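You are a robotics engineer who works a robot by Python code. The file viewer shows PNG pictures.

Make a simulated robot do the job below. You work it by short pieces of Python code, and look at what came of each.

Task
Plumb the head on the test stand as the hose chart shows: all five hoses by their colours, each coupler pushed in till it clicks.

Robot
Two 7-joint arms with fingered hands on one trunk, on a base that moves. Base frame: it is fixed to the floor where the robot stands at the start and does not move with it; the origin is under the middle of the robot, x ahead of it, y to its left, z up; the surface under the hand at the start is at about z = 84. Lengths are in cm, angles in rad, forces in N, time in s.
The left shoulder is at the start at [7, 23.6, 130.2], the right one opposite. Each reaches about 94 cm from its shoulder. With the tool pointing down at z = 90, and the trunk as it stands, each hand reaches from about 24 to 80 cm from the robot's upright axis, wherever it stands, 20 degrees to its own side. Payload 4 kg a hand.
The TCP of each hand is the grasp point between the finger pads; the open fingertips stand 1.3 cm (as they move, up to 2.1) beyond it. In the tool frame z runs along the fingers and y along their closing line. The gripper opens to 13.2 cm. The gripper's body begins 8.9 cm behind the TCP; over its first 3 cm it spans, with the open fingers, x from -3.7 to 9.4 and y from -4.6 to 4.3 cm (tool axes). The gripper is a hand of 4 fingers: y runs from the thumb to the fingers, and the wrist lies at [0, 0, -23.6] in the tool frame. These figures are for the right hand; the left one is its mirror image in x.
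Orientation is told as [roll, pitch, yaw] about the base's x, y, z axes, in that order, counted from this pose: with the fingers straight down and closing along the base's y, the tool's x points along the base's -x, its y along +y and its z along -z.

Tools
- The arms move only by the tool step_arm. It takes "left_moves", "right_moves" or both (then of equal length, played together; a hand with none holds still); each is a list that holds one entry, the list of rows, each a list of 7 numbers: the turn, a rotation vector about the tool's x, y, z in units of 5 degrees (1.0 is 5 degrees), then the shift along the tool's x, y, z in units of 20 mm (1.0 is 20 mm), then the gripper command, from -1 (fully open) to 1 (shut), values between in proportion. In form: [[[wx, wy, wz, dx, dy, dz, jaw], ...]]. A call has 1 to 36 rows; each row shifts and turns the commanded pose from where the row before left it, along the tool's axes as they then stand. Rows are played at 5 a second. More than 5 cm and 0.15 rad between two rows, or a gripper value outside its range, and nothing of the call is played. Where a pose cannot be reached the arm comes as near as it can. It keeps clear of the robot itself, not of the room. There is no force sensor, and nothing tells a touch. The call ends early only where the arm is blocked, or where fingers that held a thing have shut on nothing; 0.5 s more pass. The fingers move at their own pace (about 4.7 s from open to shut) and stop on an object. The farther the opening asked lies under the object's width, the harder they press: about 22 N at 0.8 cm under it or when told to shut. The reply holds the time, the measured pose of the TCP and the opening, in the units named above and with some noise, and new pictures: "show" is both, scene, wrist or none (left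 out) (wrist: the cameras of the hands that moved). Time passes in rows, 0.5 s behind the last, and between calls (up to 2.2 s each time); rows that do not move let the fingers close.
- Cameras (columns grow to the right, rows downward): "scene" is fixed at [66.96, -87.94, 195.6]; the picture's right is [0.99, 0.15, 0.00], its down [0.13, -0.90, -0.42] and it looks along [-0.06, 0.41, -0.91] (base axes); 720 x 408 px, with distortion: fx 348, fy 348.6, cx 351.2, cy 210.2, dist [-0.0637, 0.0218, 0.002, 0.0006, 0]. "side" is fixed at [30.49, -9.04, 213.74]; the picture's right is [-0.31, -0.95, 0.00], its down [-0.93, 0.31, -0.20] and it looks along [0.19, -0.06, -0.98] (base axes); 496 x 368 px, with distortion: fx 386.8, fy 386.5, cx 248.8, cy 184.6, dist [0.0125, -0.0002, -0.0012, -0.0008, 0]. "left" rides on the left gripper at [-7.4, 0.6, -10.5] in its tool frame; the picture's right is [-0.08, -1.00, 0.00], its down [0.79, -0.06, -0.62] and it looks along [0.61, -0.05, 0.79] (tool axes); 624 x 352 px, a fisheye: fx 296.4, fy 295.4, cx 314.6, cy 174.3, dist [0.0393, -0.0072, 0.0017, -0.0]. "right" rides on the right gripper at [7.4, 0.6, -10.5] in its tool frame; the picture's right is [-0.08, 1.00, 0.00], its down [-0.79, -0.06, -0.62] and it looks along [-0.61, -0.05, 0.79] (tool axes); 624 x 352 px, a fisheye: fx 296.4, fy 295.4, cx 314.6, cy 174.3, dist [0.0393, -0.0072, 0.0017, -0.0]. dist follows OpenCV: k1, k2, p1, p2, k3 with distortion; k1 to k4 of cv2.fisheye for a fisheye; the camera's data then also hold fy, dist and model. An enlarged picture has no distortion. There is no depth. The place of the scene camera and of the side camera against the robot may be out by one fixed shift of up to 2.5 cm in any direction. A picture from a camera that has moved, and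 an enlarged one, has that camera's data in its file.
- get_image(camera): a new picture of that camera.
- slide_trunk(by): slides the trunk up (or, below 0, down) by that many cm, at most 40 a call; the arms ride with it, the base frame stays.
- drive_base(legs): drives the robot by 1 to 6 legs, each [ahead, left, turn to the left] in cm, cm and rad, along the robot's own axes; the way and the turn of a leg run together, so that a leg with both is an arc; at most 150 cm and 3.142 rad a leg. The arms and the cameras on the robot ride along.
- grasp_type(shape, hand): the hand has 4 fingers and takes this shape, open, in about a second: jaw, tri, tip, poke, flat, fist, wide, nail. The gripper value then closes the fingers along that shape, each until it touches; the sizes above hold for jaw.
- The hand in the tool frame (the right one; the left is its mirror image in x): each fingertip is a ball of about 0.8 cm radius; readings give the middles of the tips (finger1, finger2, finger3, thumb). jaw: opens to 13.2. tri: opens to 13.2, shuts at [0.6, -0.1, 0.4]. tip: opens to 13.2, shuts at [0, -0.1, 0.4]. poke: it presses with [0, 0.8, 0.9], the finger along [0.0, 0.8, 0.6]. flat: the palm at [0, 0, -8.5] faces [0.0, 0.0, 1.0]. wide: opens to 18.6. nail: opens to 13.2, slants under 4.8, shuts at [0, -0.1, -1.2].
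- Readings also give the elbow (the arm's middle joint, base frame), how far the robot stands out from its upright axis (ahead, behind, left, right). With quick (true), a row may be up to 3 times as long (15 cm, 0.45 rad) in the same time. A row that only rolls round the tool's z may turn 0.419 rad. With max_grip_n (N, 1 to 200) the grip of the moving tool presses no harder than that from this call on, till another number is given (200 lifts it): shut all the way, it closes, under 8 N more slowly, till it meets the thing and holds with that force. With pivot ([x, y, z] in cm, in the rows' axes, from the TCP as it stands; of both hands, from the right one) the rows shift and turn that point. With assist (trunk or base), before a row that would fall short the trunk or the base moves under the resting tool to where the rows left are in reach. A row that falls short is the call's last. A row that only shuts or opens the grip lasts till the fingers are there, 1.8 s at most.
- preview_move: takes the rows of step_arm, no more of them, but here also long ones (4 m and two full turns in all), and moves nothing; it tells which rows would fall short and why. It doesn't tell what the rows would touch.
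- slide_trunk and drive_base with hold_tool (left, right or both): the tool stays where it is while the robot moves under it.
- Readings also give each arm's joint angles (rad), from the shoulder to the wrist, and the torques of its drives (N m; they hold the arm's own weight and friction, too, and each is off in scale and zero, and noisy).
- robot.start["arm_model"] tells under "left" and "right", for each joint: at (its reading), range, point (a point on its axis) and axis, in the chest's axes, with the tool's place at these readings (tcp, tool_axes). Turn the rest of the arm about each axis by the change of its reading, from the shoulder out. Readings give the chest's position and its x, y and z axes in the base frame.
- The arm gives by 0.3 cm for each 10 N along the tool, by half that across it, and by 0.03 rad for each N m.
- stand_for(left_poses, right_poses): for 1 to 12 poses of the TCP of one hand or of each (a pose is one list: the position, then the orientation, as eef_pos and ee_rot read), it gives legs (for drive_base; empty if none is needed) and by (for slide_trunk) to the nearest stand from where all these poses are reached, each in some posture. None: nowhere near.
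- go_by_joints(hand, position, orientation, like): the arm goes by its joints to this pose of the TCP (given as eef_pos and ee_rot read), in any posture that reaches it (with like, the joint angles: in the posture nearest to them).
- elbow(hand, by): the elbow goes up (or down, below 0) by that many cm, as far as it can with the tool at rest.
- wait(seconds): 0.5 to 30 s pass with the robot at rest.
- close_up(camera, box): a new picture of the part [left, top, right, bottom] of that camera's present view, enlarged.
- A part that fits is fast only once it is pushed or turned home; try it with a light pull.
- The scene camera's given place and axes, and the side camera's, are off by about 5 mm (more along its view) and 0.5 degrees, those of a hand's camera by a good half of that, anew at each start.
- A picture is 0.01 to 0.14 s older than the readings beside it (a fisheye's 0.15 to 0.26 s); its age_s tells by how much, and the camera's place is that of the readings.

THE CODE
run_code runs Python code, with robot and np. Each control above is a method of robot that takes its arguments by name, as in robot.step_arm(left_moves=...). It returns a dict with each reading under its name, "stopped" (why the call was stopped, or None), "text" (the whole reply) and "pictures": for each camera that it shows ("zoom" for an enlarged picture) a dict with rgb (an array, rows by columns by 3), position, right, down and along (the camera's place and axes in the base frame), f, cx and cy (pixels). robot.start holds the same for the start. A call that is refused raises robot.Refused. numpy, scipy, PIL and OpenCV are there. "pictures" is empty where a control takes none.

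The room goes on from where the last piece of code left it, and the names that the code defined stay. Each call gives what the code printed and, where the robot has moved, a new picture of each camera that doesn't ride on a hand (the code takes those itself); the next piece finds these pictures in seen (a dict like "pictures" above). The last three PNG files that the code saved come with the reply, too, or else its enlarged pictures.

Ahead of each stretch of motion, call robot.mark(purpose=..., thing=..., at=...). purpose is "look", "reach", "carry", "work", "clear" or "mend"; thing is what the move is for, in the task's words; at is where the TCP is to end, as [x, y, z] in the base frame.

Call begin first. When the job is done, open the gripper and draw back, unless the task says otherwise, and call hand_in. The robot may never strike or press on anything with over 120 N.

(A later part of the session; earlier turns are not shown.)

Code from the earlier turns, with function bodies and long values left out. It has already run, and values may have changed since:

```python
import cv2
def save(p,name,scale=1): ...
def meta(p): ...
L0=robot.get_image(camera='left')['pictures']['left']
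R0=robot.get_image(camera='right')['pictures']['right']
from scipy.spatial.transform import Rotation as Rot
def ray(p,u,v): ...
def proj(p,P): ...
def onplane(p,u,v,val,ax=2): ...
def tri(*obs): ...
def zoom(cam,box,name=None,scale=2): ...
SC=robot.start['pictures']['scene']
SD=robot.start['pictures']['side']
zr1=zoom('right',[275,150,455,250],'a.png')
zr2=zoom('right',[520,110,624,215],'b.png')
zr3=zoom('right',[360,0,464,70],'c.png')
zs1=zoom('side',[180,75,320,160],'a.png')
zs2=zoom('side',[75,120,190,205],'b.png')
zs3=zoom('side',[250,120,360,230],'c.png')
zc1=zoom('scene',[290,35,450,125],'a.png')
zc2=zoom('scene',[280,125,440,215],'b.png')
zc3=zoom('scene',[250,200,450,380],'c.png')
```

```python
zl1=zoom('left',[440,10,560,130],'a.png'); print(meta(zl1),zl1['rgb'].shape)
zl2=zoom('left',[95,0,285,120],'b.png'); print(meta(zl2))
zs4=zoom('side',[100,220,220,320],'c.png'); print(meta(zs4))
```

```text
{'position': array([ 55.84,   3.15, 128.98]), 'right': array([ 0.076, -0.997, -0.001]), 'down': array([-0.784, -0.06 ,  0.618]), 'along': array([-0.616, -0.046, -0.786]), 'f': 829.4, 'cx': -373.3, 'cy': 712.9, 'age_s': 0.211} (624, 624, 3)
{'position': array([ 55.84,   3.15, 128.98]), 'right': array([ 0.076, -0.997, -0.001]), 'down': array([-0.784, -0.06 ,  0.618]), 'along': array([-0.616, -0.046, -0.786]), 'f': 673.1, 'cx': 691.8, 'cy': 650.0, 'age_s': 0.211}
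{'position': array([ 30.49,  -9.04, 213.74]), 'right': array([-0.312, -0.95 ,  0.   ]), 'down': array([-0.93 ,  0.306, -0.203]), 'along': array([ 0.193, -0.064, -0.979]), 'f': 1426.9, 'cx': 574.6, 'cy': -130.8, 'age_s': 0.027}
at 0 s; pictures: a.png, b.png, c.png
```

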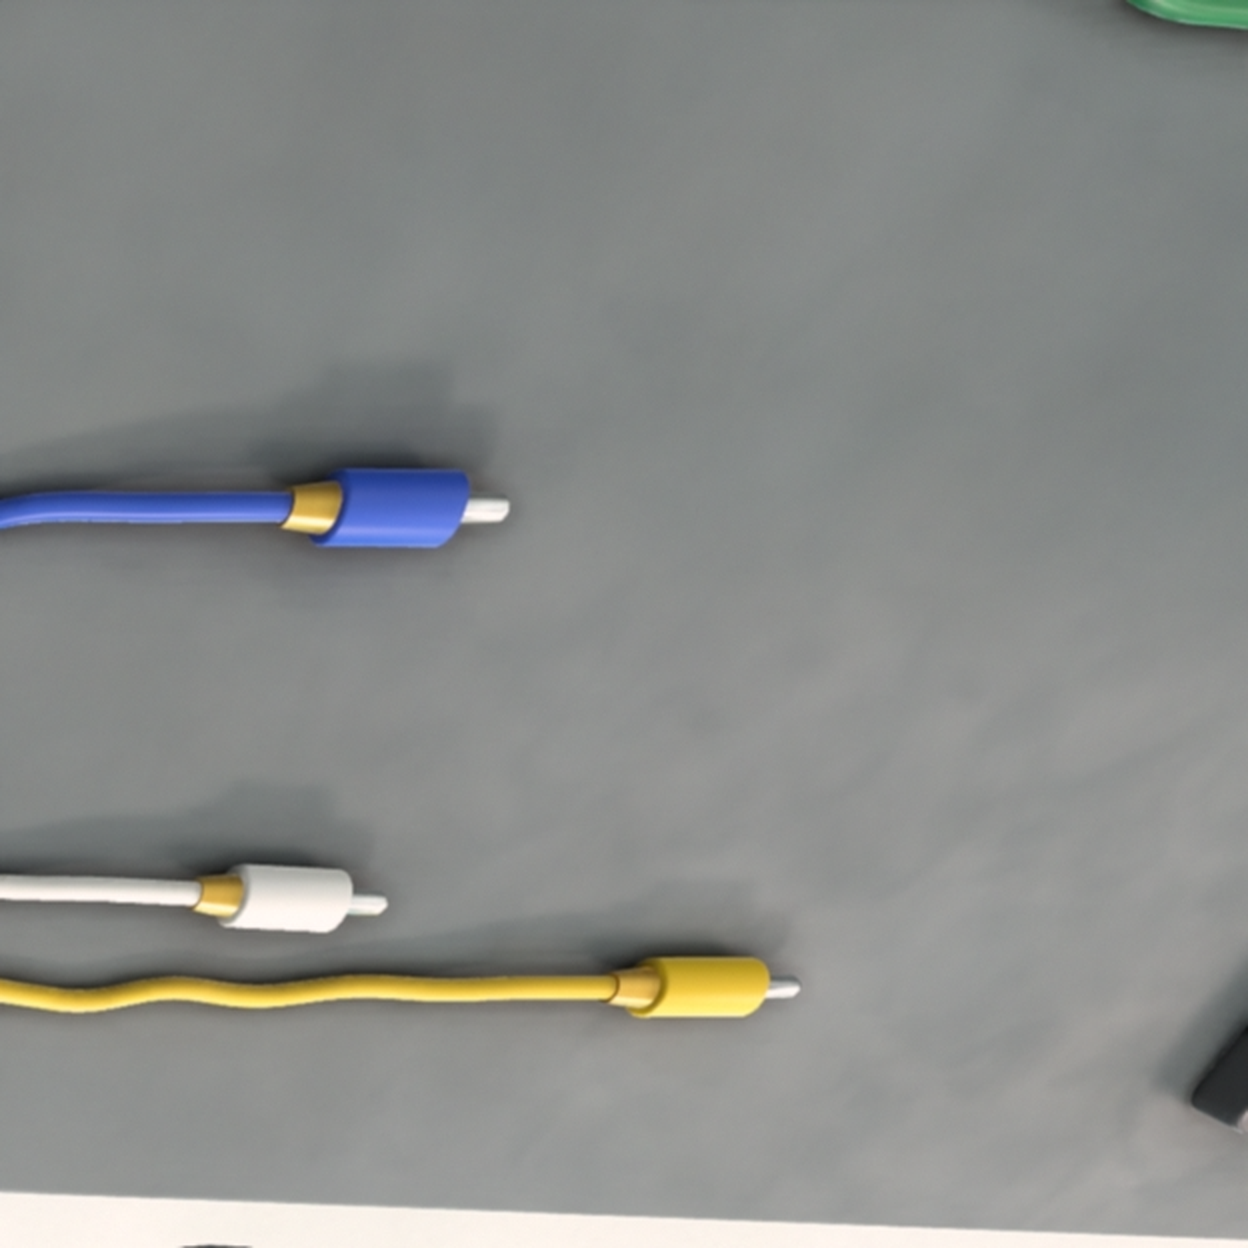

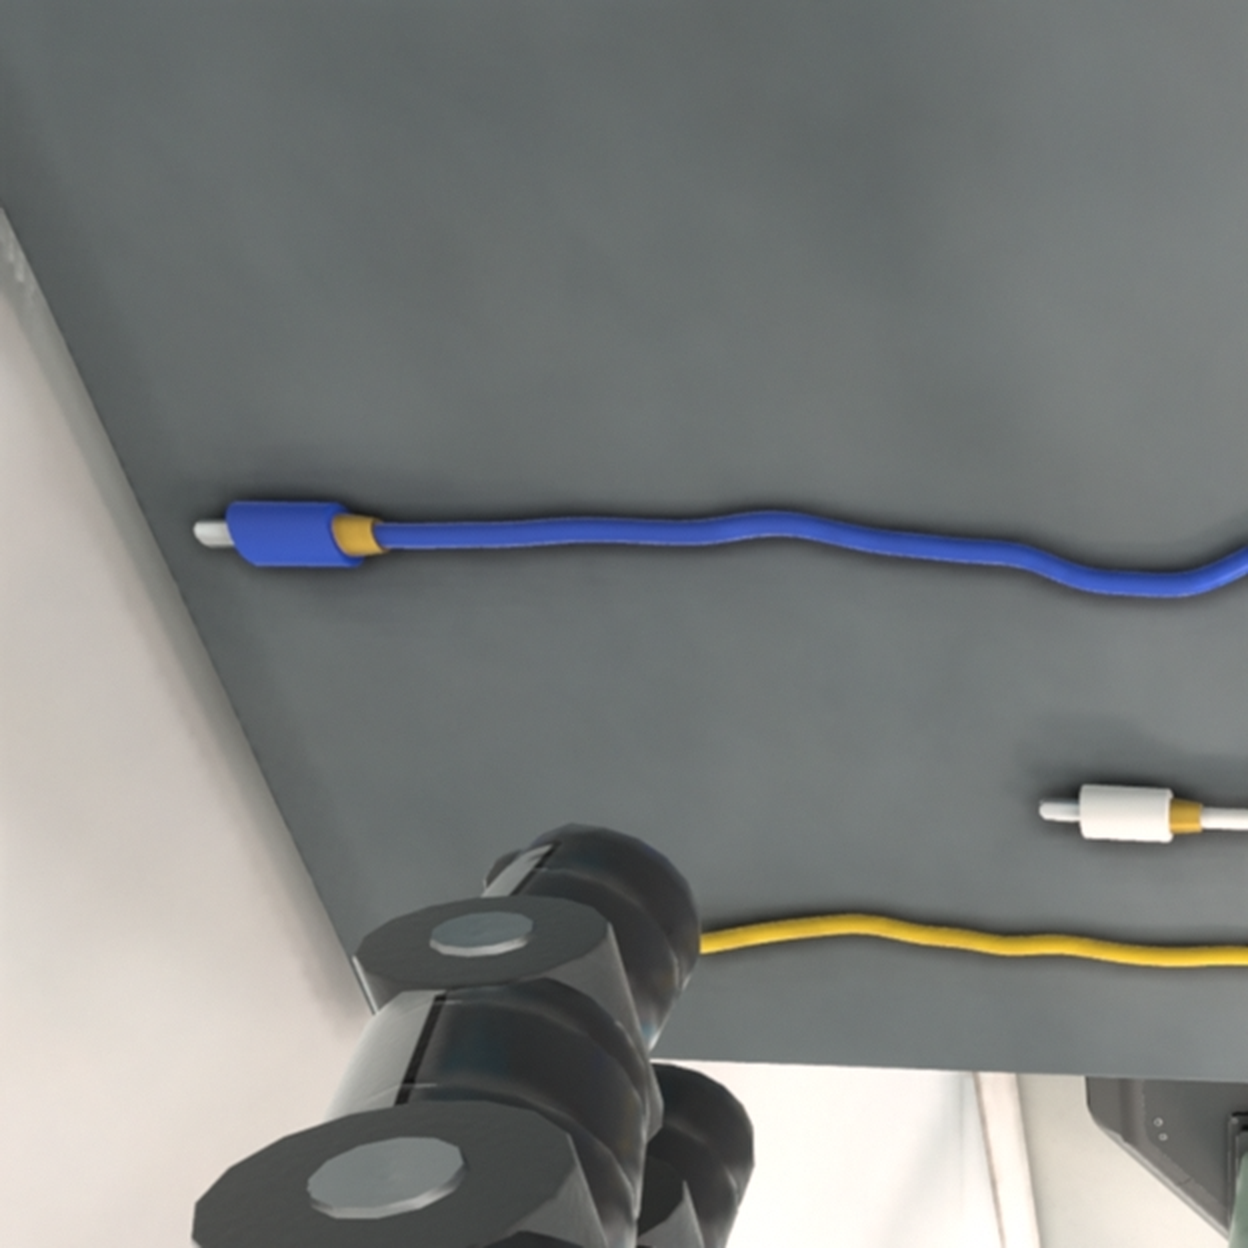

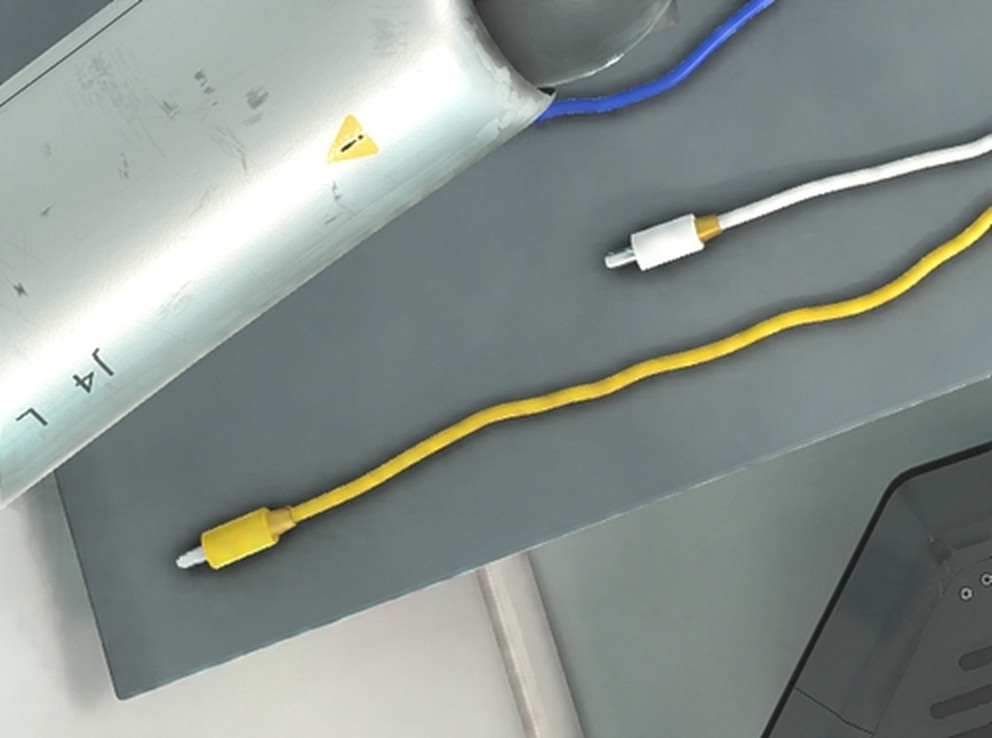

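```python
from scipy.optimize import least_squares
def tag(p,cam): p['cam']=cam; return p
for p in (zr1,zr2,zr3,R0): tag(p,'right')
for p in (zl1,zl2,L0): tag(p,'left')
for p in (zs1,zs2,zs3,zs4,SD): tag(p,'side')
for p in (zc1,zc2,zc3,SC): tag(p,'scene')
O={
'bR_T':[(zl1,508,510),(zr3,220,1022),(zs3,341,456),(zc2,483,441)],
'bR_F':[(zl1,287,507),(zr3,531,976),(zs3,244,492),(zc2,495,333)],
'wR_T':[(zl1,386,905),(zr3,142,390),(zs3,439,621),(zc2,244,451)],
'wR_F':[(zl1,197,893),(zr3,494,350),(zs3,339,656),(zc2,266,345)],
'yR_T':[(zl1,799,987),(zs3,690,569),(zc2,144,729)],
'yR_F':[(zl1,613,988),(zs3,594,607),(zc2,160,614)],
'gR_T':[(zs3,773,123),(zc3,714,212),(R0,473,244)],
'gR_F':[(zs3,677,148),(zc3,726,148),(R0,526,241)],
'rL_T':[(zr1,1132,226),(zs1,343,626),(zc2,932,219)],
'rL_F':[(zr1,953,242),(zs1,445,593),(zc2,922,322)],
'gL_T':[(zr2,536,395),(zs2,472,658),(zc1,845,389)],
'gL_F':[(zr2,382,399),(zc1,826,472)],
'bL_T':[(zl2,196,533),(zc1,522,128)],
'bL_F':[(zl2,381,536),(zc1,513,204)],
'wL_T':[(zl2,1040,811),(zs4,606,262),(zc1,316,479)],
'wL_F':[(zl2,1201,817),(zs4,720,224),(zc1,299,566)],
'yL_T':[(zs4,178,562),(zc1,262,140)],
'yL_F':[(zs4,294,515),(zc1,251,216)],
'rR_T':[(zc3,785,737),(R0,233,345)],
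'JET':[(zr1,217,559),(zs1,857,294)],'GAS':[(zr1,408,544),(zs1,742,335)],
'BOUT':[(zr1,715,519),(zs1,561,399)],'BIN':[(zr1,920,502),(zs1,441,441)],
'COUT':[(zr1,1203,479),(zs1,278,498)],
'COLD':[(zr2,660,660),(zs2,275,476)],'WARM':[(zr2,474,675),(zs2,429,422)],
'g1':[(zr1,728,741),(zs1,578,301),(zc2,1115,350)],
'g2':[(zr1,1030,720),(zs1,407,360),(zc2,1125,168)],
'g3':[(zr1,721,874),(zs1,533,195),(zc2,1271,362)],
'g4':[(zr1,1005,856),(zs1,367,252),(zc2,1277,181)],
's1':[(zr2,953,765),(zs2,120,462),(zc1,1051,88)],
's2':[(zr2,806,914),(zs2,74,295),(zc1,1206,98)],
's3':[(zs2,786,232),(zc1,1024,517)],'s4':[(zs2,733,68),(zc1,1191,530)],
'screw':[(zr1,116,478),(zs1,904,297),(zc3,927,128)],
}
CAMS=['scene','side','left','right']
CE={c:np.zeros(6) for c in CAMS}
def axes(p):
    A=np.stack([p['right'],p['down'],p['along']],1).astype(float)
    U,_,V=np.linalg.svd(A); return U@V
def corr(p,e=None):
    e=CE[p['cam']] if e is None else e
    A=axes(p); q=dict(p); q['position']=np.array(p['position'])+A@e[:3]
    B=A@Rot.from_rotvec(e[3:]).as_matrix(); q['right'],q['down'],q['along']=B.T
    return q
h=lambda U:(U+0.5)/2-0.5
names=list(O)
X0=np.array([tri(*[(p,h(u),h(v)) for p,u,v in O[n]])[0] for n in names])
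def res(x):
    e={c:x[6*i:6*i+6] for i,c in enumerate(CAMS)}; sh=x[24:27]; X=x[27:].reshape(-1,3); r=[]
    cache={}
    for n,P in zip(names,X):
        for p,u,v in O[n]:
            if id(p) not in cache: cache[id(p)]=corr(p,e[p['cam']])
            r+=list((proj(cache[id(p)],P)[0]-[h(u),h(v)])/0.8)
    for c,p in (('scene',SC),('side',SD)):
        r+=list((e[c][:3]-axes(p).T@sh)/[.4,.4,.7])+list(e[c][3:]/0.007)
    for c in ('left','right'): r+=list(e[c][:3]/[.2,.2,.35])+list(e[c][3:]/0.004)
    r+=list(sh/1.3)
    return np.array(r)
s=least_squares(res,np.r_[np.zeros(27),X0.ravel()],loss='soft_l1')
for i,c in enumerate(CAMS): CE[c]=s.x[6*i:6*i+6]; print(c,CE[c])
print('shift',s.x[24:27],'rms',np.sqrt(np.mean(s.fun**2)))
PT=dict(zip(names,s.x[27:].reshape(-1,3)))
for n in names: print(n,PT[n])
print('wall base',onplane(corr(zs4),h(490),h(570),0),onplane(corr(zs4),h(530),h(555),0),onplane(corr(zs4),h(480),h(570),8))
print('table corner',onplane(corr(zs4),h(118),h(698),84),onplane(corr(zc1),h(189),h(88),84),onplane(corr(zc1),h(1386),h(180),84))
print('wall base scene',onplane(corr(SC),40,124,0),onplane(corr(SC),120,131,0))
```

```text
scene [-0.045  0.868  2.307 -0.006 -0.004  0.007]
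side [ 0.067  0.759  2.322  0.    -0.006  0.002]
left [-0.097  0.112 -0.119 -0.002 -0.001  0.001]
right [-0.087  0.017  0.487 -0.002 -0.001 -0.001]
shift [-0.17   0.064 -2.297] rms 0.49424253800018747
bR_T [ 50.84  -26.473  85.407]
bR_F [ 50.508 -21.312  85.365]
wR_T [ 41.539 -28.288  85.444]
wR_F [ 41.443 -23.115  85.366]
yR_T [ 40.141 -40.817  85.469]
yR_F [ 39.715 -35.787  85.356]
gR_T [ 60.165 -52.986  85.307]
gR_F [ 60.419 -47.938  85.227]
rL_T [ 67.568 -13.224  85.212]
rL_F [ 67.661 -18.399  85.304]
gL_T [64.063 22.13  85.311]
gL_F [63.762 16.906 85.373]
bL_T [46.737 36.501 85.602]
bL_F [47.106 31.109 85.866]
wL_T [40.622 13.232 85.464]
wL_F [40.726  8.108 85.318]
yL_T [34.285 34.011 85.584]
yL_F [34.651 28.816 85.67 ]
rR_T [ 69.671 -86.524  85.063]
JET [ 73.833 -40.796  90.608]
GAS [ 73.611 -35.046  90.661]
BOUT [ 73.273 -26.014  90.709]
BIN [ 73.088 -20.086  90.686]
COUT [ 72.799 -12.074  90.727]
COLD [71.538 25.951 90.804]
WARM [71.737 20.017 90.795]
g1 [ 74.492 -27.011  98.36 ]
g2 [ 74.273 -19.12   98.339]
g3 [ 79.978 -26.779  98.371]
g4 [ 79.724 -18.945  98.399]
s1 [71.687 29.348 96.603]
s2 [78.204 29.487 96.705]
s3 [72.427  4.717 96.614]
s4 [79.07   4.884 96.624]
screw [ 74.837 -44.313  85.231]
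wall base [29.559 42.237  0.   ] [29.66  39.239  0.   ] [29.799 40.95   8.   ]
table corner [29.715 38.379 84.   ] [29.517 38.858 84.   ] [88.873 40.568 84.   ]
wall base scene [-180.487   34.57     0.   ] [-117.074   35.858    0.   ]
at 0 s; pictures: none, as the robot has not moved
```

```python
AM=robot.start['arm_model']
R_0=np.diag([-1.,1,-1])
def rpy2R(r): return Rot.from_euler('xyz',r).as_matrix()@R_0
def R2rpy(R): return Rot.from_matrix(R@R_0).as_euler('xyz')
def rv(v): return Rot.from_rotvec(np.array(v,float)).as_matrix()
def fk(hand,q):
    m=AM[hand]; R=np.eye(3); t=np.zeros(3); pts=[];axs=[]
    for i in range(7):
        a=np.array(m['axis'][i]);a=a/np.linalg.norm(a);p=np.array(m['point'][i])
        pts.append(R@p+t);axs.append(R@a)
        Ri=rv(a*(q[i]-m['at'][i])); t=R@(p-Ri@p)+t; R=R@Ri
    return R@np.array(m['tcp'])+t, R@np.array(m['tool_axes']).T, np.array(pts),np.array(axs)
def jac(hand,q):
    p,R,pts,axs=fk(hand,q)
    return np.vstack([np.cross(axs,p-pts).T,axs.T]),p,R,pts
def ikstep(hand,q,P,Rt,it=30):
    rg=np.array(AM[hand]['range']); q=np.array(q,float)
    for k in range(it):
        J,p,R,pts=jac(hand,q); J=J.copy(); J[:3]/=30
        e=np.r_[(P-p)/30,Rot.from_matrix(Rt@R.T).as_rotvec()]
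        Ji=J.T@np.linalg.inv(J@J.T+1e-3*np.eye(6))
        g=np.clip((rg[:,0]+0.25)-q,0,None)-np.clip(q-(rg[:,1]-0.25),0,None)
        dq=Ji@e+(np.eye(7)-Ji@J)@g*0.5
        q=np.clip(q+np.clip(dq,-.2,.2),rg[:,0]+.02,rg[:,1]-.02)
        if np.abs(dq).max()<1e-3: break
    p,R,pts,_=fk(hand,q)
    return q,np.linalg.norm(P-p),np.linalg.norm(Rot.from_matrix(Rt@R.T).as_rotvec()),pts
def gripR(hand,heading,tilt,roll=0.):
    # camera ahead of the fingers; heading = direction of the pin; roll>0 lifts the finger side
    f=np.array([np.cos(heading),np.sin(heading),0]); up=np.array([0,0,1.])
    z=np.sin(tilt)*f-np.cos(tilt)*up; c=np.cos(tilt)*f+np.sin(tilt)*up
    x=c if hand=='right' else -c
    R=np.stack([x,np.cross(z,x),z],1)
    return rv(f*roll*(1 if hand=='left' else -1))@R
PT['rR_F']=onplane(corr(zc3),h(794),h(649),85.1)
HD=0.0344
FW=np.array([np.cos(HD),np.sin(HD),0]); LF=np.array([-np.sin(HD),np.cos(HD),0]); UP=np.array([0,0,1.])
def onface(p,u,v,P0):
    o,d=ray(p,u,v); return o+d*((P0-o)@FW)/(d@FW)
PT['CIN']=onplane(corr(zs1),h(160),h(540),90.73); PT['ARGON']=onplane(corr(zs2),h(582),h(369),90.79); PT['AIR']=onplane(corr(zs2),h(734),h(316),90.78)
print(PT['CIN'],PT['ARGON'],PT['AIR'],PT['rR_F'])
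def cpl(n):
    d=PT[n+'_T']-PT[n+'_F']; d[2]=0; d/=np.linalg.norm(d); return PT[n+'_T']-3.2*d, np.arctan2(d[1],d[0])
print('jig handle end',tri((corr(zc3),h(473),h(100)),(corr(R0),h(352),h(165))))
print('jig plate top',tri((corr(zc3),h(437),h(444)),(corr(R0),h(48),h(349))),tri((corr(zc3),h(483),h(188)),(corr(R0),h(176),h(335))))
def slerp(Ra,Rb,s): return rv(Rot.from_matrix(Rb@Ra.T).as_rotvec()*s)@Ra
def sim(base,dz,tilt,roll,verbose=True):
    ch=np.array([0.27+base[0],-0.16+base[1],130.17+dz])
    seqs={'left':['gL','ARGON','rL','WARM','bL','COLD','wL','COUT','yL','AIR'],'right':['rR','BOUT','gR','GAS','bR','CIN','wR','BIN','yR','JET']}
    for hand in seqs:
        q=np.array(AM[hand]['at']); p,R,_,_=fk(hand,q); p=p+ch
        for n in seqs[hand]:
            if n in PT: P=PT[n]-FW*1.8; Rt=gripR(hand,HD,tilt,roll)
            else: P,hd=cpl(n); Rt=gripR(hand,hd,tilt)
            P=P-Rt[:,2]*0.9
            for s_ in np.linspace(0,1,12)[1:]:
                q,ep,er,pts=ikstep(hand,q,p+(P-p)*s_-ch,slerp(R,Rt,s_))
            p,R=P,Rt
            print(hand[0],n.ljust(5),np.round(q,2),round(ep,2),round(er,3),'elb',np.round(pts[3]+ch))
sim((6,-26),0,np.radians(33),0.1)
```

```text
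[72.559 -6.304 90.73 ] [71.897 14.095 90.79 ] [72.09   8.167 90.78 ] [ 69.605 -81.284  85.1  ]
jig handle end (array([ 45.373, -53.336, 102.501]), [0.08, 0.08])
jig plate top (array([ 49.739, -75.803, 112.069]), [0.03, 0.03]) (array([ 49.434, -62.035, 112.416]), [0.18, 0.18])
l gL    [ 1.63  0.52 -2.34  1.29 -1.26 -0.18 -0.81] 0.0 0.0 elb [ 44.  13. 130.]
l ARGON [ 1.81  1.   -2.32  1.73 -0.63 -0.4  -2.51] 0.0 0.0 elb [ 34.  25. 133.]
l rL    [ 1.58 -0.38 -2.55  0.58 -1.1   1.   -0.36] 13.37 0.599 elb [ 44. -17. 128.]
l WARM  [ 1.81  1.1  -2.32  1.66 -0.58 -0.31 -2.66] 0.0 0.0 elb [ 31.  27. 132.]
l bL    [ 1.71  1.13 -2.34  1.71 -1.29 -0.48 -0.86] 0.0 0.0 elb [ 30.  28. 130.]
l COLD  [ 1.81  1.17 -2.33  1.55 -0.55 -0.21 -2.79] 0.0 0.0 elb [ 29.  29. 132.]
l wL    [ 1.71  0.49 -2.48  2.16 -1.37 -0.29  0.11] 0.0 0.0 elb [ 44.  12. 132.]
l COUT  [ 1.81  0.28 -2.32  1.69 -0.87 -0.43 -1.77] 0.0 0.0 elb [ 46.   5. 136.]
l yL    [ 1.7   1.4  -2.36  2.09 -1.43 -0.71 -0.68] 0.0 0.0 elb [ 21.  31. 129.]
l AIR   [ 1.78  0.88 -2.27  1.77 -0.7  -0.46 -2.36] 0.0 0.0 elb [ 37.  23. 133.]
r rR    [-1.13  2.55  0.33  1.04 -0.88  0.19 -0.88] 18.9 0.354 elb [ 41. -68. 140.]
r BOUT  [-1.13  2.55  0.98  1.78 -1.03 -0.51 -1.54] 30.18 0.575 elb [ 41. -67. 142.]
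r gR    [-1.13  2.55  0.76  1.59 -1.28  0.07 -0.13] 20.49 0.566 elb [ 41. -67. 141.]
r GAS   [-1.13  2.55  0.88  1.77 -0.88 -0.48 -1.75] 21.4 0.398 elb [ 41. -67. 141.]
r bR    [-1.13  2.55  1.    1.81 -1.33  0.17  0.44] 33.46 1.02 elb [ 41. -67. 142.]
r CIN   [-1.13  2.55  1.1   1.75 -1.29 -0.5  -0.99] 51.45 1.072 elb [ 41. -67. 142.]
r wR    [-1.13  2.55  1.03  2.02 -1.31  0.16  0.68] 29.52 1.019 elb [ 41. -67. 142.]
r BIN   [-1.13  2.55  1.03  1.78 -1.11 -0.52 -1.39] 36.21 0.7 elb [ 41. -67. 142.]
r yR    [-1.13  2.55  0.93  2.19 -1.33 -0.01  0.59] 20.91 0.828 elb [ 41. -67. 141.]
r JET   [-1.13  2.55  0.8   1.77 -0.78 -0.46 -1.88] 16.14 0.292 elb [ 41. -67. 141.]
at 0 s; pictures: none, as the robot has not moved
```

```python
def sim2(hand,seq,q0,tilt,roll):
    q=np.array(q0,float); first=True
    for n,base,dz in seq:
        ch=np.array([0.27+base[0],-0.16+base[1],130.17+dz])
        if n=='rR2': P=np.array([68,-43,85.3]); Rt=gripR(hand,-np.pi/2,tilt)
        elif n in PT: P=PT[n]-FW*1.8; Rt=gripR(hand,HD,tilt,roll)
        else: P,hd=cpl(n); Rt=gripR(hand,hd,tilt)
        P=P-Rt[:,2]*0.9-ch
        if first: q,ep,er,pts=ikstep(hand,q,P,Rt,200); first=False
        else:
            for s_ in np.linspace(0,1,12)[1:]: q,ep,er,pts=ikstep(hand,q,p+(P-p)*s_,slerp(R,Rt,s_))
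        p,R=P,Rt
        print(hand[0],n.ljust(5),np.round(q,2),round(ep,2),round(er,3),'elb',np.round(pts[3]+ch))
for dz in (0,-8):
    s1=(3,-42); s2=(3,-10)
    sim2('left',[(n,s1,dz) for n in ['gL','ARGON','rL']]+[(n,s2,dz) for n in ['WARM','bL','COLD','wL','COUT','yL','AIR']],[0.8,0.5,-0.6,1.0,0.3,-1.2,0],np.radians(33),0.1)
    sim2('right',[(n,s2,dz) for n in ['rR2','BOUT','gR','GAS','bR','CIN','wR','BIN','yR','JET']],[0.8,0.3,-0.6,1.0,0.3,-1.2,0],np.radians(33),0.1)
print([onplane(corr(SD),u,v,zz) for u,v in ((213,285),(258,270),(303,305)) for zz in (20,)])
z=zoom('side',[90,250,340,368],'a.png')
z=zoom('scene',[100,60,330,300],'b.png')
```

```text
l gL    [ 0.82  0.17  0.33  0.77  1.26 -0.88  1.45] 0.0 0.0 elb [ 37. -12. 109.]
l ARGON [ 0.63  0.09  0.72  1.35  0.25 -1.38  0.58] 0.0 0.0 elb [ 32. -13. 104.]
l rL    [ 0.87  0.09 -1.02  0.81  1.08 -1.91  2.66] 0.01 0.0 elb [ 38. -18. 109.]
l WARM  [ 0.3   0.09 -0.01  1.73  0.2  -1.45  1.38] 0.0 0.0 elb [23. 16. 98.]
l bL    [ 0.36  0.88 -0.9   1.88  0.95 -1.99  2.96] 2.71 0.115 elb [ 20.  39. 108.]
l COLD  [ 0.32  0.05  0.21  1.7   0.01 -1.44  1.35] 0.0 0.0 elb [24. 16. 98.]
l wL    [ 1.35 -0.01 -2.39  2.    1.28 -1.99  2.98] 23.51 1.385 elb [ 43.  11. 120.]
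l COUT  [ 0.67 -0.02 -0.86  1.36  0.21 -1.52  2.18] 0.0 0.0 elb [ 33.  10. 104.]
l yL    [ 0.8   1.11 -1.81  2.23  1.27 -1.99  2.98] 4.56 0.361 elb [ 23.  43. 117.]
l AIR   [ 0.39  0.15 -0.44  1.68  0.44 -1.49  1.56] 0.0 0.0 elb [26. 17. 99.]
r rR2   [ 0.85  0.17 -0.93  0.8   1.23 -1.83  2.4 ] 0.0 0.0 elb [ 37. -37. 109.]
r BOUT  [ 0.41  0.07 -0.42  1.62  0.57 -1.45  1.35] 0.0 0.0 elb [ 27. -35. 100.]
r gR    [ 0.62  0.53 -0.86  1.38  0.86 -1.98  2.82] 0.0 0.0 elb [ 30. -49. 106.]
r GAS   [ 0.35  0.09 -0.07  1.67 -0.06 -1.44  1.64] 0.0 0.0 elb [ 25. -37.  99.]
r bR    [ 1.09  0.18 -1.84  1.56  1.18 -1.99  2.98] 14.74 0.682 elb [ 40. -37. 113.]
r CIN   [ 0.65 -0.04 -0.84  1.36  0.19 -1.49  2.14] 0.0 0.0 elb [ 33. -30. 104.]
r wR    [ 1.36 -0.23 -2.4   1.91  1.26 -1.99  2.98] 27.07 1.531 elb [ 42. -23. 121.]
r BIN   [ 0.47  0.11 -0.55  1.59  0.18 -1.48  1.87] 0.0 0.0 elb [ 28. -36. 101.]
r yR    [ 1.2   0.56 -2.21  2.12  1.28 -1.99  2.98] 11.79 0.742 elb [ 38. -50. 117.]
r JET   [ 0.36  0.01  0.09  1.64  0.22 -1.42  1.18] 0.0 0.0 elb [ 25. -34.  99.]
l gL    [ 0.74  0.55 -0.41  1.02  1.22 -1.67  1.85] 0.0 0.0 elb [ 32.  -1. 102.]
l ARGON [ 0.66  0.16  0.61  1.45  0.26 -1.56  0.67] 0.0 0.0 elb [ 33. -11.  97.]
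l rL    [ 0.95  0.25 -1.08  1.11  0.85 -1.99  2.86] 3.82 0.161 elb [ 39. -13. 104.]
l WARM  [ 0.4   0.09  0.05  1.82 -0.06 -1.66  1.58] 0.0 0.0 elb [26. 17. 92.]
l bL    [ 0.42  0.94 -0.78  2.05  0.77 -1.99  2.98] 7.23 0.309 elb [ 21.  40. 103.]
l COLD  [ 0.42  0.06  0.23  1.8  -0.11 -1.64  1.43] 0.0 0.0 elb [27. 16. 92.]
l wL    [ 1.49 -0.38 -2.51  2.38  1.1  -1.99  2.98] 31.17 2.119 elb [ 41.  -1. 117.]
l COUT  [ 0.73 -0.04 -0.76  1.47  0.03 -1.69  2.27] 0.0 0.0 elb [35. 10. 98.]
l yL    [ 1.28  1.13 -2.16  2.44  1.21 -1.99  2.98] 9.6 0.593 elb [ 26.  44. 116.]
l AIR   [ 0.48  0.15 -0.35  1.79  0.11 -1.69  1.8 ] 0.0 0.0 elb [28. 18. 93.]
r rR2   [ 1.14 -0.07 -0.89  0.23  1.45 -1.83  1.56] 1.02 0.507 elb [ 42. -29. 110.]
r BOUT  [ 0.52  0.13 -0.44  1.73  0.41 -1.66  1.52] 0.0 0.0 elb [ 30. -37.  94.]
r gR    [ 0.7   0.62 -0.84  1.55  0.72 -1.99  2.89] 4.23 0.179 elb [ 31. -52. 101.]
r GAS   [ 0.45  0.06 -0.02  1.76 -0.13 -1.63  1.65] 0.0 0.0 elb [ 28. -36.  92.]
r bR    [ 1.37  0.09 -1.93  1.79  1.1  -1.99  2.98] 23.01 1.08 elb [ 44. -34. 114.]
r CIN   [ 0.72 -0.07 -0.74  1.47 -0.01 -1.66  2.24] 0.0 0.0 elb [ 34. -29.  98.]
r wR    [ 1.55 -0.38 -2.35  2.18  1.11 -1.99  2.98] 31.93 1.937 elb [ 41. -19. 119.]
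r BIN   [ 0.55  0.08 -0.47  1.69  0.01 -1.67  1.95] 0.0 0.0 elb [ 31. -35.  94.]
r yR    [ 1.51  0.37 -2.37  2.37  1.21 -1.99  2.98] 19.13 1.182 elb [ 43. -44. 118.]
r JET   [ 0.45  0.06  0.08  1.74  0.09 -1.62  1.33] 0.0 0.0 elb [ 28. -36.  93.]
[array([26.991, 11.397, 20.   ]), array([ 26.893, -11.314,  20.   ]), array([  4.852, -26.422,  20.   ])]
at 0 s; pictures: a.png, b.png
```

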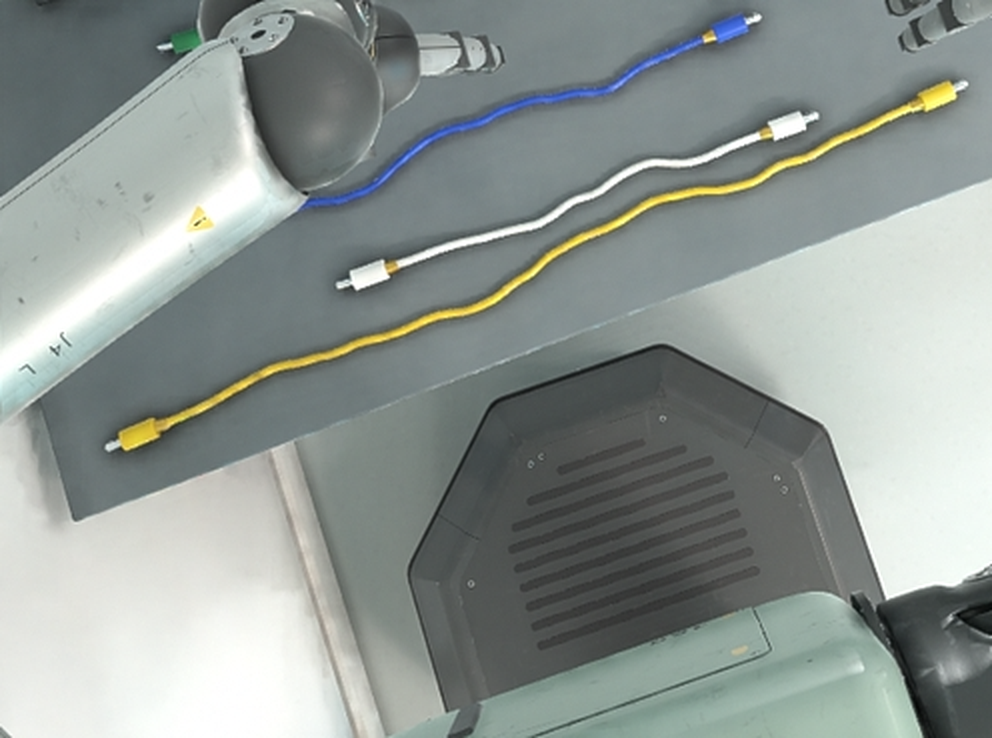

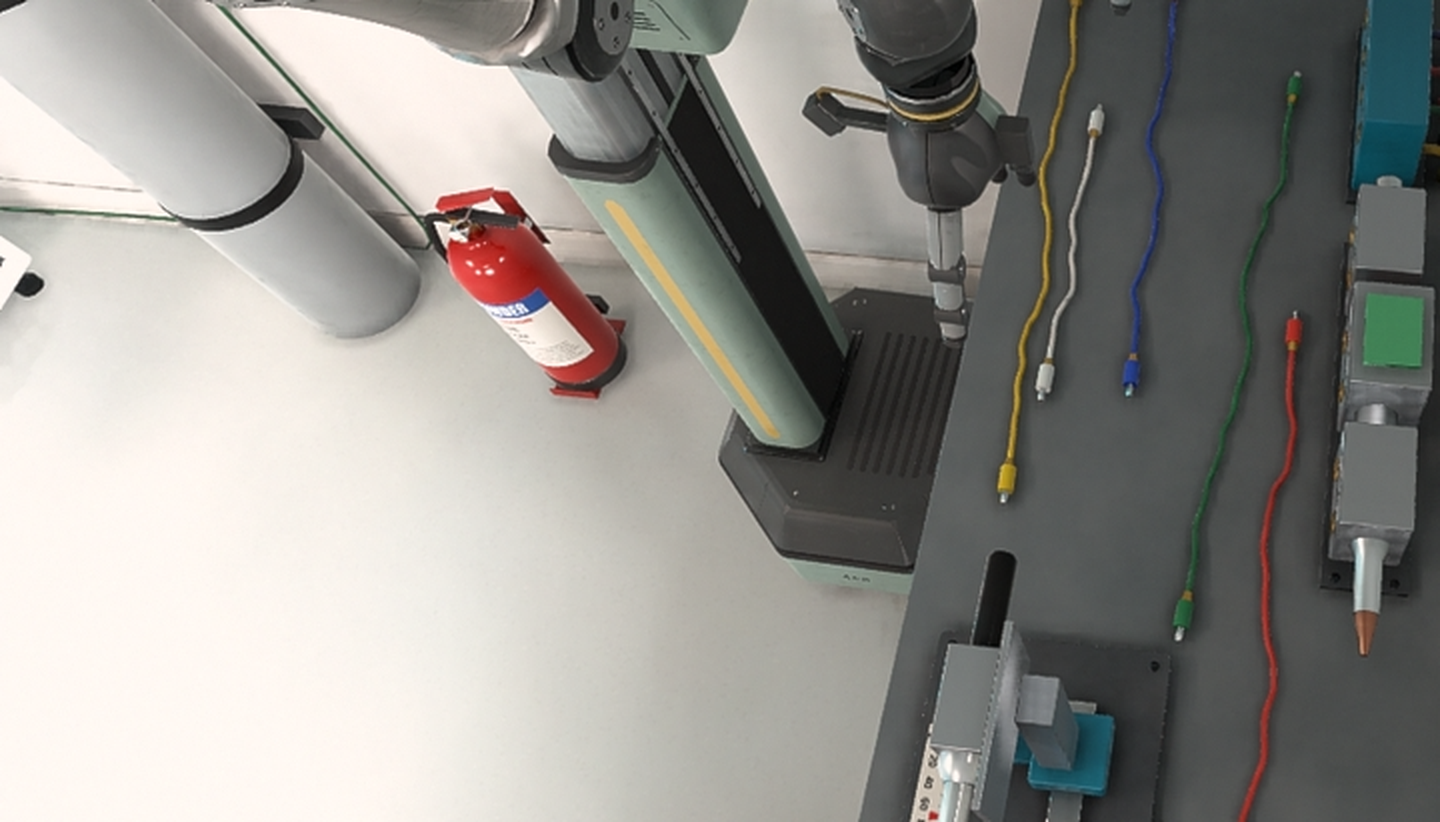

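```python
import time
def rod(a,t):
    K=np.array([[0,-a[2],a[1]],[a[2],0,-a[0]],[-a[1],a[0],0]])
    return np.eye(3)+np.sin(t)[:,None,None]*K+(1-np.cos(t))[:,None,None]*(K@K)
def fkN(hand,Q):
    m=AM[hand]; N=len(Q); R=np.tile(np.eye(3),(N,1,1)); t=np.zeros((N,3)); pts=[];axs=[]
    for i in range(7):
        a=np.array(m['axis'][i]);a=a/np.linalg.norm(a);p=np.array(m['point'][i])
        pts.append(R@p+t);axs.append(R@a)
        Ri=rod(a,Q[:,i]-m['at'][i]); t=np.einsum('nij,nj->ni',R,p-Ri@p)+t; R=R@Ri
    return R@np.array(m['tcp'])+t, R@np.array(m['tool_axes']).T, np.stack(pts,1),np.stack(axs,1)
rng=np.random.default_rng(0)
def allik(hand,P,Rt,N=120,marg=0.06):
    rg=np.array(AM[hand]['range']); lo,hi=rg[:,0]+marg,rg[:,1]-marg
    Q=rng.uniform(lo,hi,(N,7)); Q[:N//3]=np.clip(np.array([1.7,.6,-2.2,1.4,-1,0,-1.2])+rng.normal(0,.35,(N//3,7)),lo,hi)
    for k in range(70):
        p,R,pts,axs=fkN(hand,Q)
        J=np.concatenate([np.cross(axs,p[:,None]-pts)/30,axs],2).transpose(0,2,1)
        e=np.c_[(P-p)/30,Rot.from_matrix(Rt@R.transpose(0,2,1)).as_rotvec()]
        for _ in range(2):
            dq=(J.transpose(0,2,1)@np.linalg.solve(J@J.transpose(0,2,1)+1e-3*np.eye(6),e[:,:,None]))[:,:,0]
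            blk=((Q<=lo)&(dq<0))|((Q>=hi)&(dq>0)); J=J*(~blk)[:,None,:]
        dq*=np.minimum(1,0.4/(np.abs(dq).max(1)+1e-9))[:,None]
        Q=np.clip(Q+dq,lo,hi)
    ok=np.linalg.norm(e,axis=1)<0.005
    return Q[ok],pts[ok]
def target(hand,n,tilt,roll):
    if n=='rR2': P=np.array([68,-43,85.3]); Rt=gripR(hand,-np.pi/2,tilt)
    elif n in PT: P=PT[n]-FW*1.8; Rt=gripR(hand,HD,tilt,roll)
    else: P,hd=cpl(n); Rt=gripR(hand,hd,tilt)
    return P-Rt[:,2]*0.9,Rt
def survey(base,dz,jobs,tilt=np.radians(32),roll=0.0):
    ch=np.array([0.27+base[0],-0.16+base[1],130.17+dz]); B=rv([0,0,base[2]])
    print('stand',base,dz)
    for hand,n in jobs:
        P,Rt=target(hand,n,tilt,roll); Q,pts=allik(hand,B.T@(P-ch),B.T@Rt)
        if not len(Q): print('  ',hand[0],n,'none'); continue
        rg=np.array(AM[hand]['range']); m=np.minimum(Q-rg[:,0],rg[:,1]-Q).min(1); i=m.argmax(); el=pts[:,3]@B.T+ch
        print('  ',hand[0],n.ljust(5),len(Q),'m%.2f'%m[i],np.round(Q[i],1),'elb',np.round(el[i]),'y',np.round([el[:,1].min(),el[:,1].max()]),'z',np.round([el[:,2].min(),el[:,2].max()]))
JL=[('left',n) for n in ['gL','ARGON','rL','WARM','bL','COLD','wL','COUT','yL','AIR']]
JR=[('right',n) for n in ['rR2','BOUT','gR','GAS','bR','CIN','wR','BIN','yR','JET']]
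t=time.time()
survey((2,-22,0),-10,JL+JR); survey((2,-40,0),-10,JL+JR); print(time.time()-t)
```

```text
stand (2, -22, 0) -10
   l gL    51 m0.14 [ 1.8  0.4 -2.4  1.3 -1.3  0.1 -0.8] elb [ 41.  13. 127.] y [12. 14.] z [125. 128.]
   l ARGON 92 m0.54 [ 1.8  1.  -2.   1.7 -0.9 -0.2 -2.5] elb [ 30.  29. 125.] y [-7. 29.] z [ 92. 136.]
   l rL    6 m0.06 [ 1.2 -0.3 -0.4  0.3 -0.9 -1.9 -1.8] elb [ 40. -11. 112.] y [-11. -11.] z [110. 112.]
   l WARM  94 m0.41 [ 1.9  1.1 -2.1  1.6 -0.9 -0.2 -2.6] elb [ 28.  31. 125.] y [-7. 31.] z [ 93. 137.]
   l bL    22 m0.13 [ 2.  -0.2  2.4  1.9  0.1  0.2 -0.1] elb [ 41.  -3. 133.] y [-8. 29.] z [127. 136.]
   l COLD  83 m0.32 [ 0.6  0.1  0.6  1.6 -0.  -1.7  1. ] elb [32.  6. 94.] y [-2. 32.] z [ 94. 137.]
   l wL    44 m0.12 [ 2.   0.4 -2.4  2.2 -1.3  0.   0.1] elb [ 39.  13. 133.] y [11. 14.] z [132. 134.]
   l COUT  80 m0.47 [ 1.9  0.3 -2.1  1.6 -1.  -0.3 -1.9] elb [ 42.  10. 129.] y [-6. 13.] z [ 93. 136.]
   l yL    20 m0.23 [-0.7  2.3  0.1  2.3 -1.2 -0.3 -0.4] elb [ 26.  28. 135.] y [-8. 32.] z [131. 139.]
   l AIR   75 m0.53 [ 1.8  0.9 -2.   1.7 -0.9 -0.3 -2.3] elb [ 33.  26. 126.] y [-3. 27.] z [ 91. 134.]
   r rR2 none
   r BOUT  77 m0.48 [ 1.9  0.2 -2.1  1.5 -1.  -0.2 -1.9] elb [ 42. -50. 129.] y [-53. -39.] z [ 94. 136.]
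   r gR    46 m0.11 [ 1.9  0.1 -2.5  1.4 -1.4  0.3 -0.4] elb [ 43. -48. 128.] y [-49. -47.] z [128. 129.]
   r GAS   75 m0.51 [ 1.9  0.4 -2.1  1.6 -1.  -0.3 -2. ] elb [ 41. -58. 128.] y [-60. -39.] z [ 92. 136.]
   r bR none
   r CIN   82 m0.11 [ 1.4 -0.3 -1.4  0.8 -1.3 -0.7 -2.3] elb [ 41. -33. 117.] y [-33. -31.] z [101. 124.]
   r wR    47 m0.06 [ 1.9 -0.3 -2.2  1.7 -1.4  0.5  0.2] elb [ 39. -31. 130.] y [-31. -31.] z [130. 130.]
   r BIN   80 m0.45 [ 1.8  0.  -2.   1.4 -1.  -0.2 -1.8] elb [ 43. -44. 128.] y [-47. -37.] z [ 95. 135.]
   r yR    47 m0.24 [ 2.1 -0.1 -2.3  2.1 -1.2  0.3  0.3] elb [ 40. -38. 135.] y [-42. -32.] z [131. 139.]
   r JET   79 m0.52 [ 1.8  0.6 -2.   1.6 -0.9 -0.3 -2.2] elb [ 39. -63. 127.] y [-64. -40.] z [ 92. 135.]
stand (2, -40, 0) -10
   l gL    81 m0.32 [ 1.8 -0.1  2.2  1.3  0.4  0.5  0. ] elb [ 43. -17. 125.] y [-19.   5.] z [ 98. 128.]
   l ARGON 89 m0.40 [ 1.9  0.1  2.2  1.3  0.9 -0.1 -1.5] elb [ 42.  -9. 130.] y [-13.  14.] z [ 97. 136.]
   l rL none
   l WARM  102 m0.43 [ 0.8  0.3  0.8  1.2 -0.8 -1.6  1.5] elb [ 34.  -3. 100.] y [-6. 14.] z [ 99. 134.]
   l bL    109 m0.51 [ 1.7  0.1  2.   1.5  0.6  0.2 -0.1] elb [ 43. -10. 123.] y [-11.  16.] z [ 94. 134.]
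   l COLD  107 m0.54 [ 1.   0.4  0.7  0.9  0.8 -1.5  0. ] elb [ 37.  -2. 106.] y [-2. 13.] z [102. 130.]
   l wL    16 m0.23 [-0.9  2.3  0.3  2.2 -1.2 -0.2 -0.5] elb [ 30.   8. 134.] y [-26.  11.] z [130. 137.]
   l COUT  73 m0.52 [ 1.8  0.8 -2.   1.7 -0.9 -0.3 -2.3] elb [ 35.   6. 126.] y [-21.   8.] z [ 91. 133.]
   l yL    89 m0.52 [ 1.8  0.1  2.   1.9  0.5 -0.1 -0.3] elb [ 42. -10. 128.] y [-14.  18.] z [ 89. 139.]
   l AIR   97 m0.33 [ 0.7  0.1  0.6  1.6 -0.1 -1.7  1.1] elb [ 32. -12.  95.] y [-19.  14.] z [ 95. 137.]
   r rR2   7 m0.07 [ 1.1 -0.3 -0.8  0.6  0.2 -1.9 -2.7] elb [ 38. -50. 107.] y [-51. -50.] z [107. 108.]
   r BOUT  87 m0.16 [ 1.5 -0.2 -1.5  0.8 -1.3 -0.5 -2.2] elb [ 42. -52. 119.] y [-52. -49.] z [100. 127.]
   r gR none
   r GAS   81 m0.38 [ 1.8 -0.  -2.   1.3 -1.1 -0.2 -1.9] elb [ 43. -60. 126.] y [-62. -50.] z [ 97. 134.]
   r bR none
   r CIN none
   r wR none
   r BIN none
   r yR none
   r JET   86 m0.48 [ 1.9  0.1 -2.1  1.4 -1.  -0.2 -1.9] elb [ 43. -65. 129.] y [-67. -56.] z [ 95. 135.]
2.799639940261841
at 0 s; pictures: none, as the robot has not moved
```

```python
robot.mark(purpose="reach",thing="green hose's coupler",at=[64,18.5,86])
r=robot.grasp_type(shape='tip',hand='left')
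r=robot.grasp_type(shape='tip',hand='right'); print(r['text'])
LAST=r
z=zoom('side',[285,120,405,210],'a.png')
save(robot.get_image(camera='left')['pictures']['left'],'b.png',2)
```

```text
time: 1.8
left_eef_pos: [48.54, 2.57, 118.48]
left_ee_rot: [0.001, 0.001, 0.001]
left_width: 13.18
left_shape: tip
left_fingertips: [[-2.3, 10.29, -1.21], [-0.05, 7.38, 0.53], [2.36, 10.35, -1.26], [0.06, -7.6, 0.39]]
left_joint angles: [2.327, 0.215, -1.953, 1.737, -1.248, 0.691, -1.649]
left_joint torques: [15.9, 2.6, 3.41, -5.66, -0.25, -0.26, -0.29]
left_elbow: [33.18, 28.02, 153.21]
right_eef_pos: [43.12, -37.0, 123.1]
right_ee_rot: [0.001, 0.003, -0.001]
right_width: 13.24
right_shape: tip
right_fingertips: [[2.31, 9.55, -0.58], [0.0, 7.35, 0.53], [-2.24, 9.64, -0.65], [-0.04, -7.7, 0.41]]
right_joint angles: [-0.148, 2.421, 0.361, 1.993, -1.248, 0.798, 0.787]
right_joint torques: [11.88, 7.71, 6.49, -4.78, 0.04, 0.01, -0.03]
right_elbow: [13.69, -45.58, 156.41]
trunk travel left (down, up): [-78.2, 15.8]
robot x, y, heading: [-0.02, -0.34, -0.0]
stands out: [58.5, 28.8, 34.6, 54.2]
chest position: [0.27, -0.16, 130.17]
chest axes: [[1.0, 0.0, -0.003], [0.0, 1.0, 0.0012], [0.003, -0.0012, 1.0]]
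at 2 s; pictures: scene, side, a.png, b.png
```

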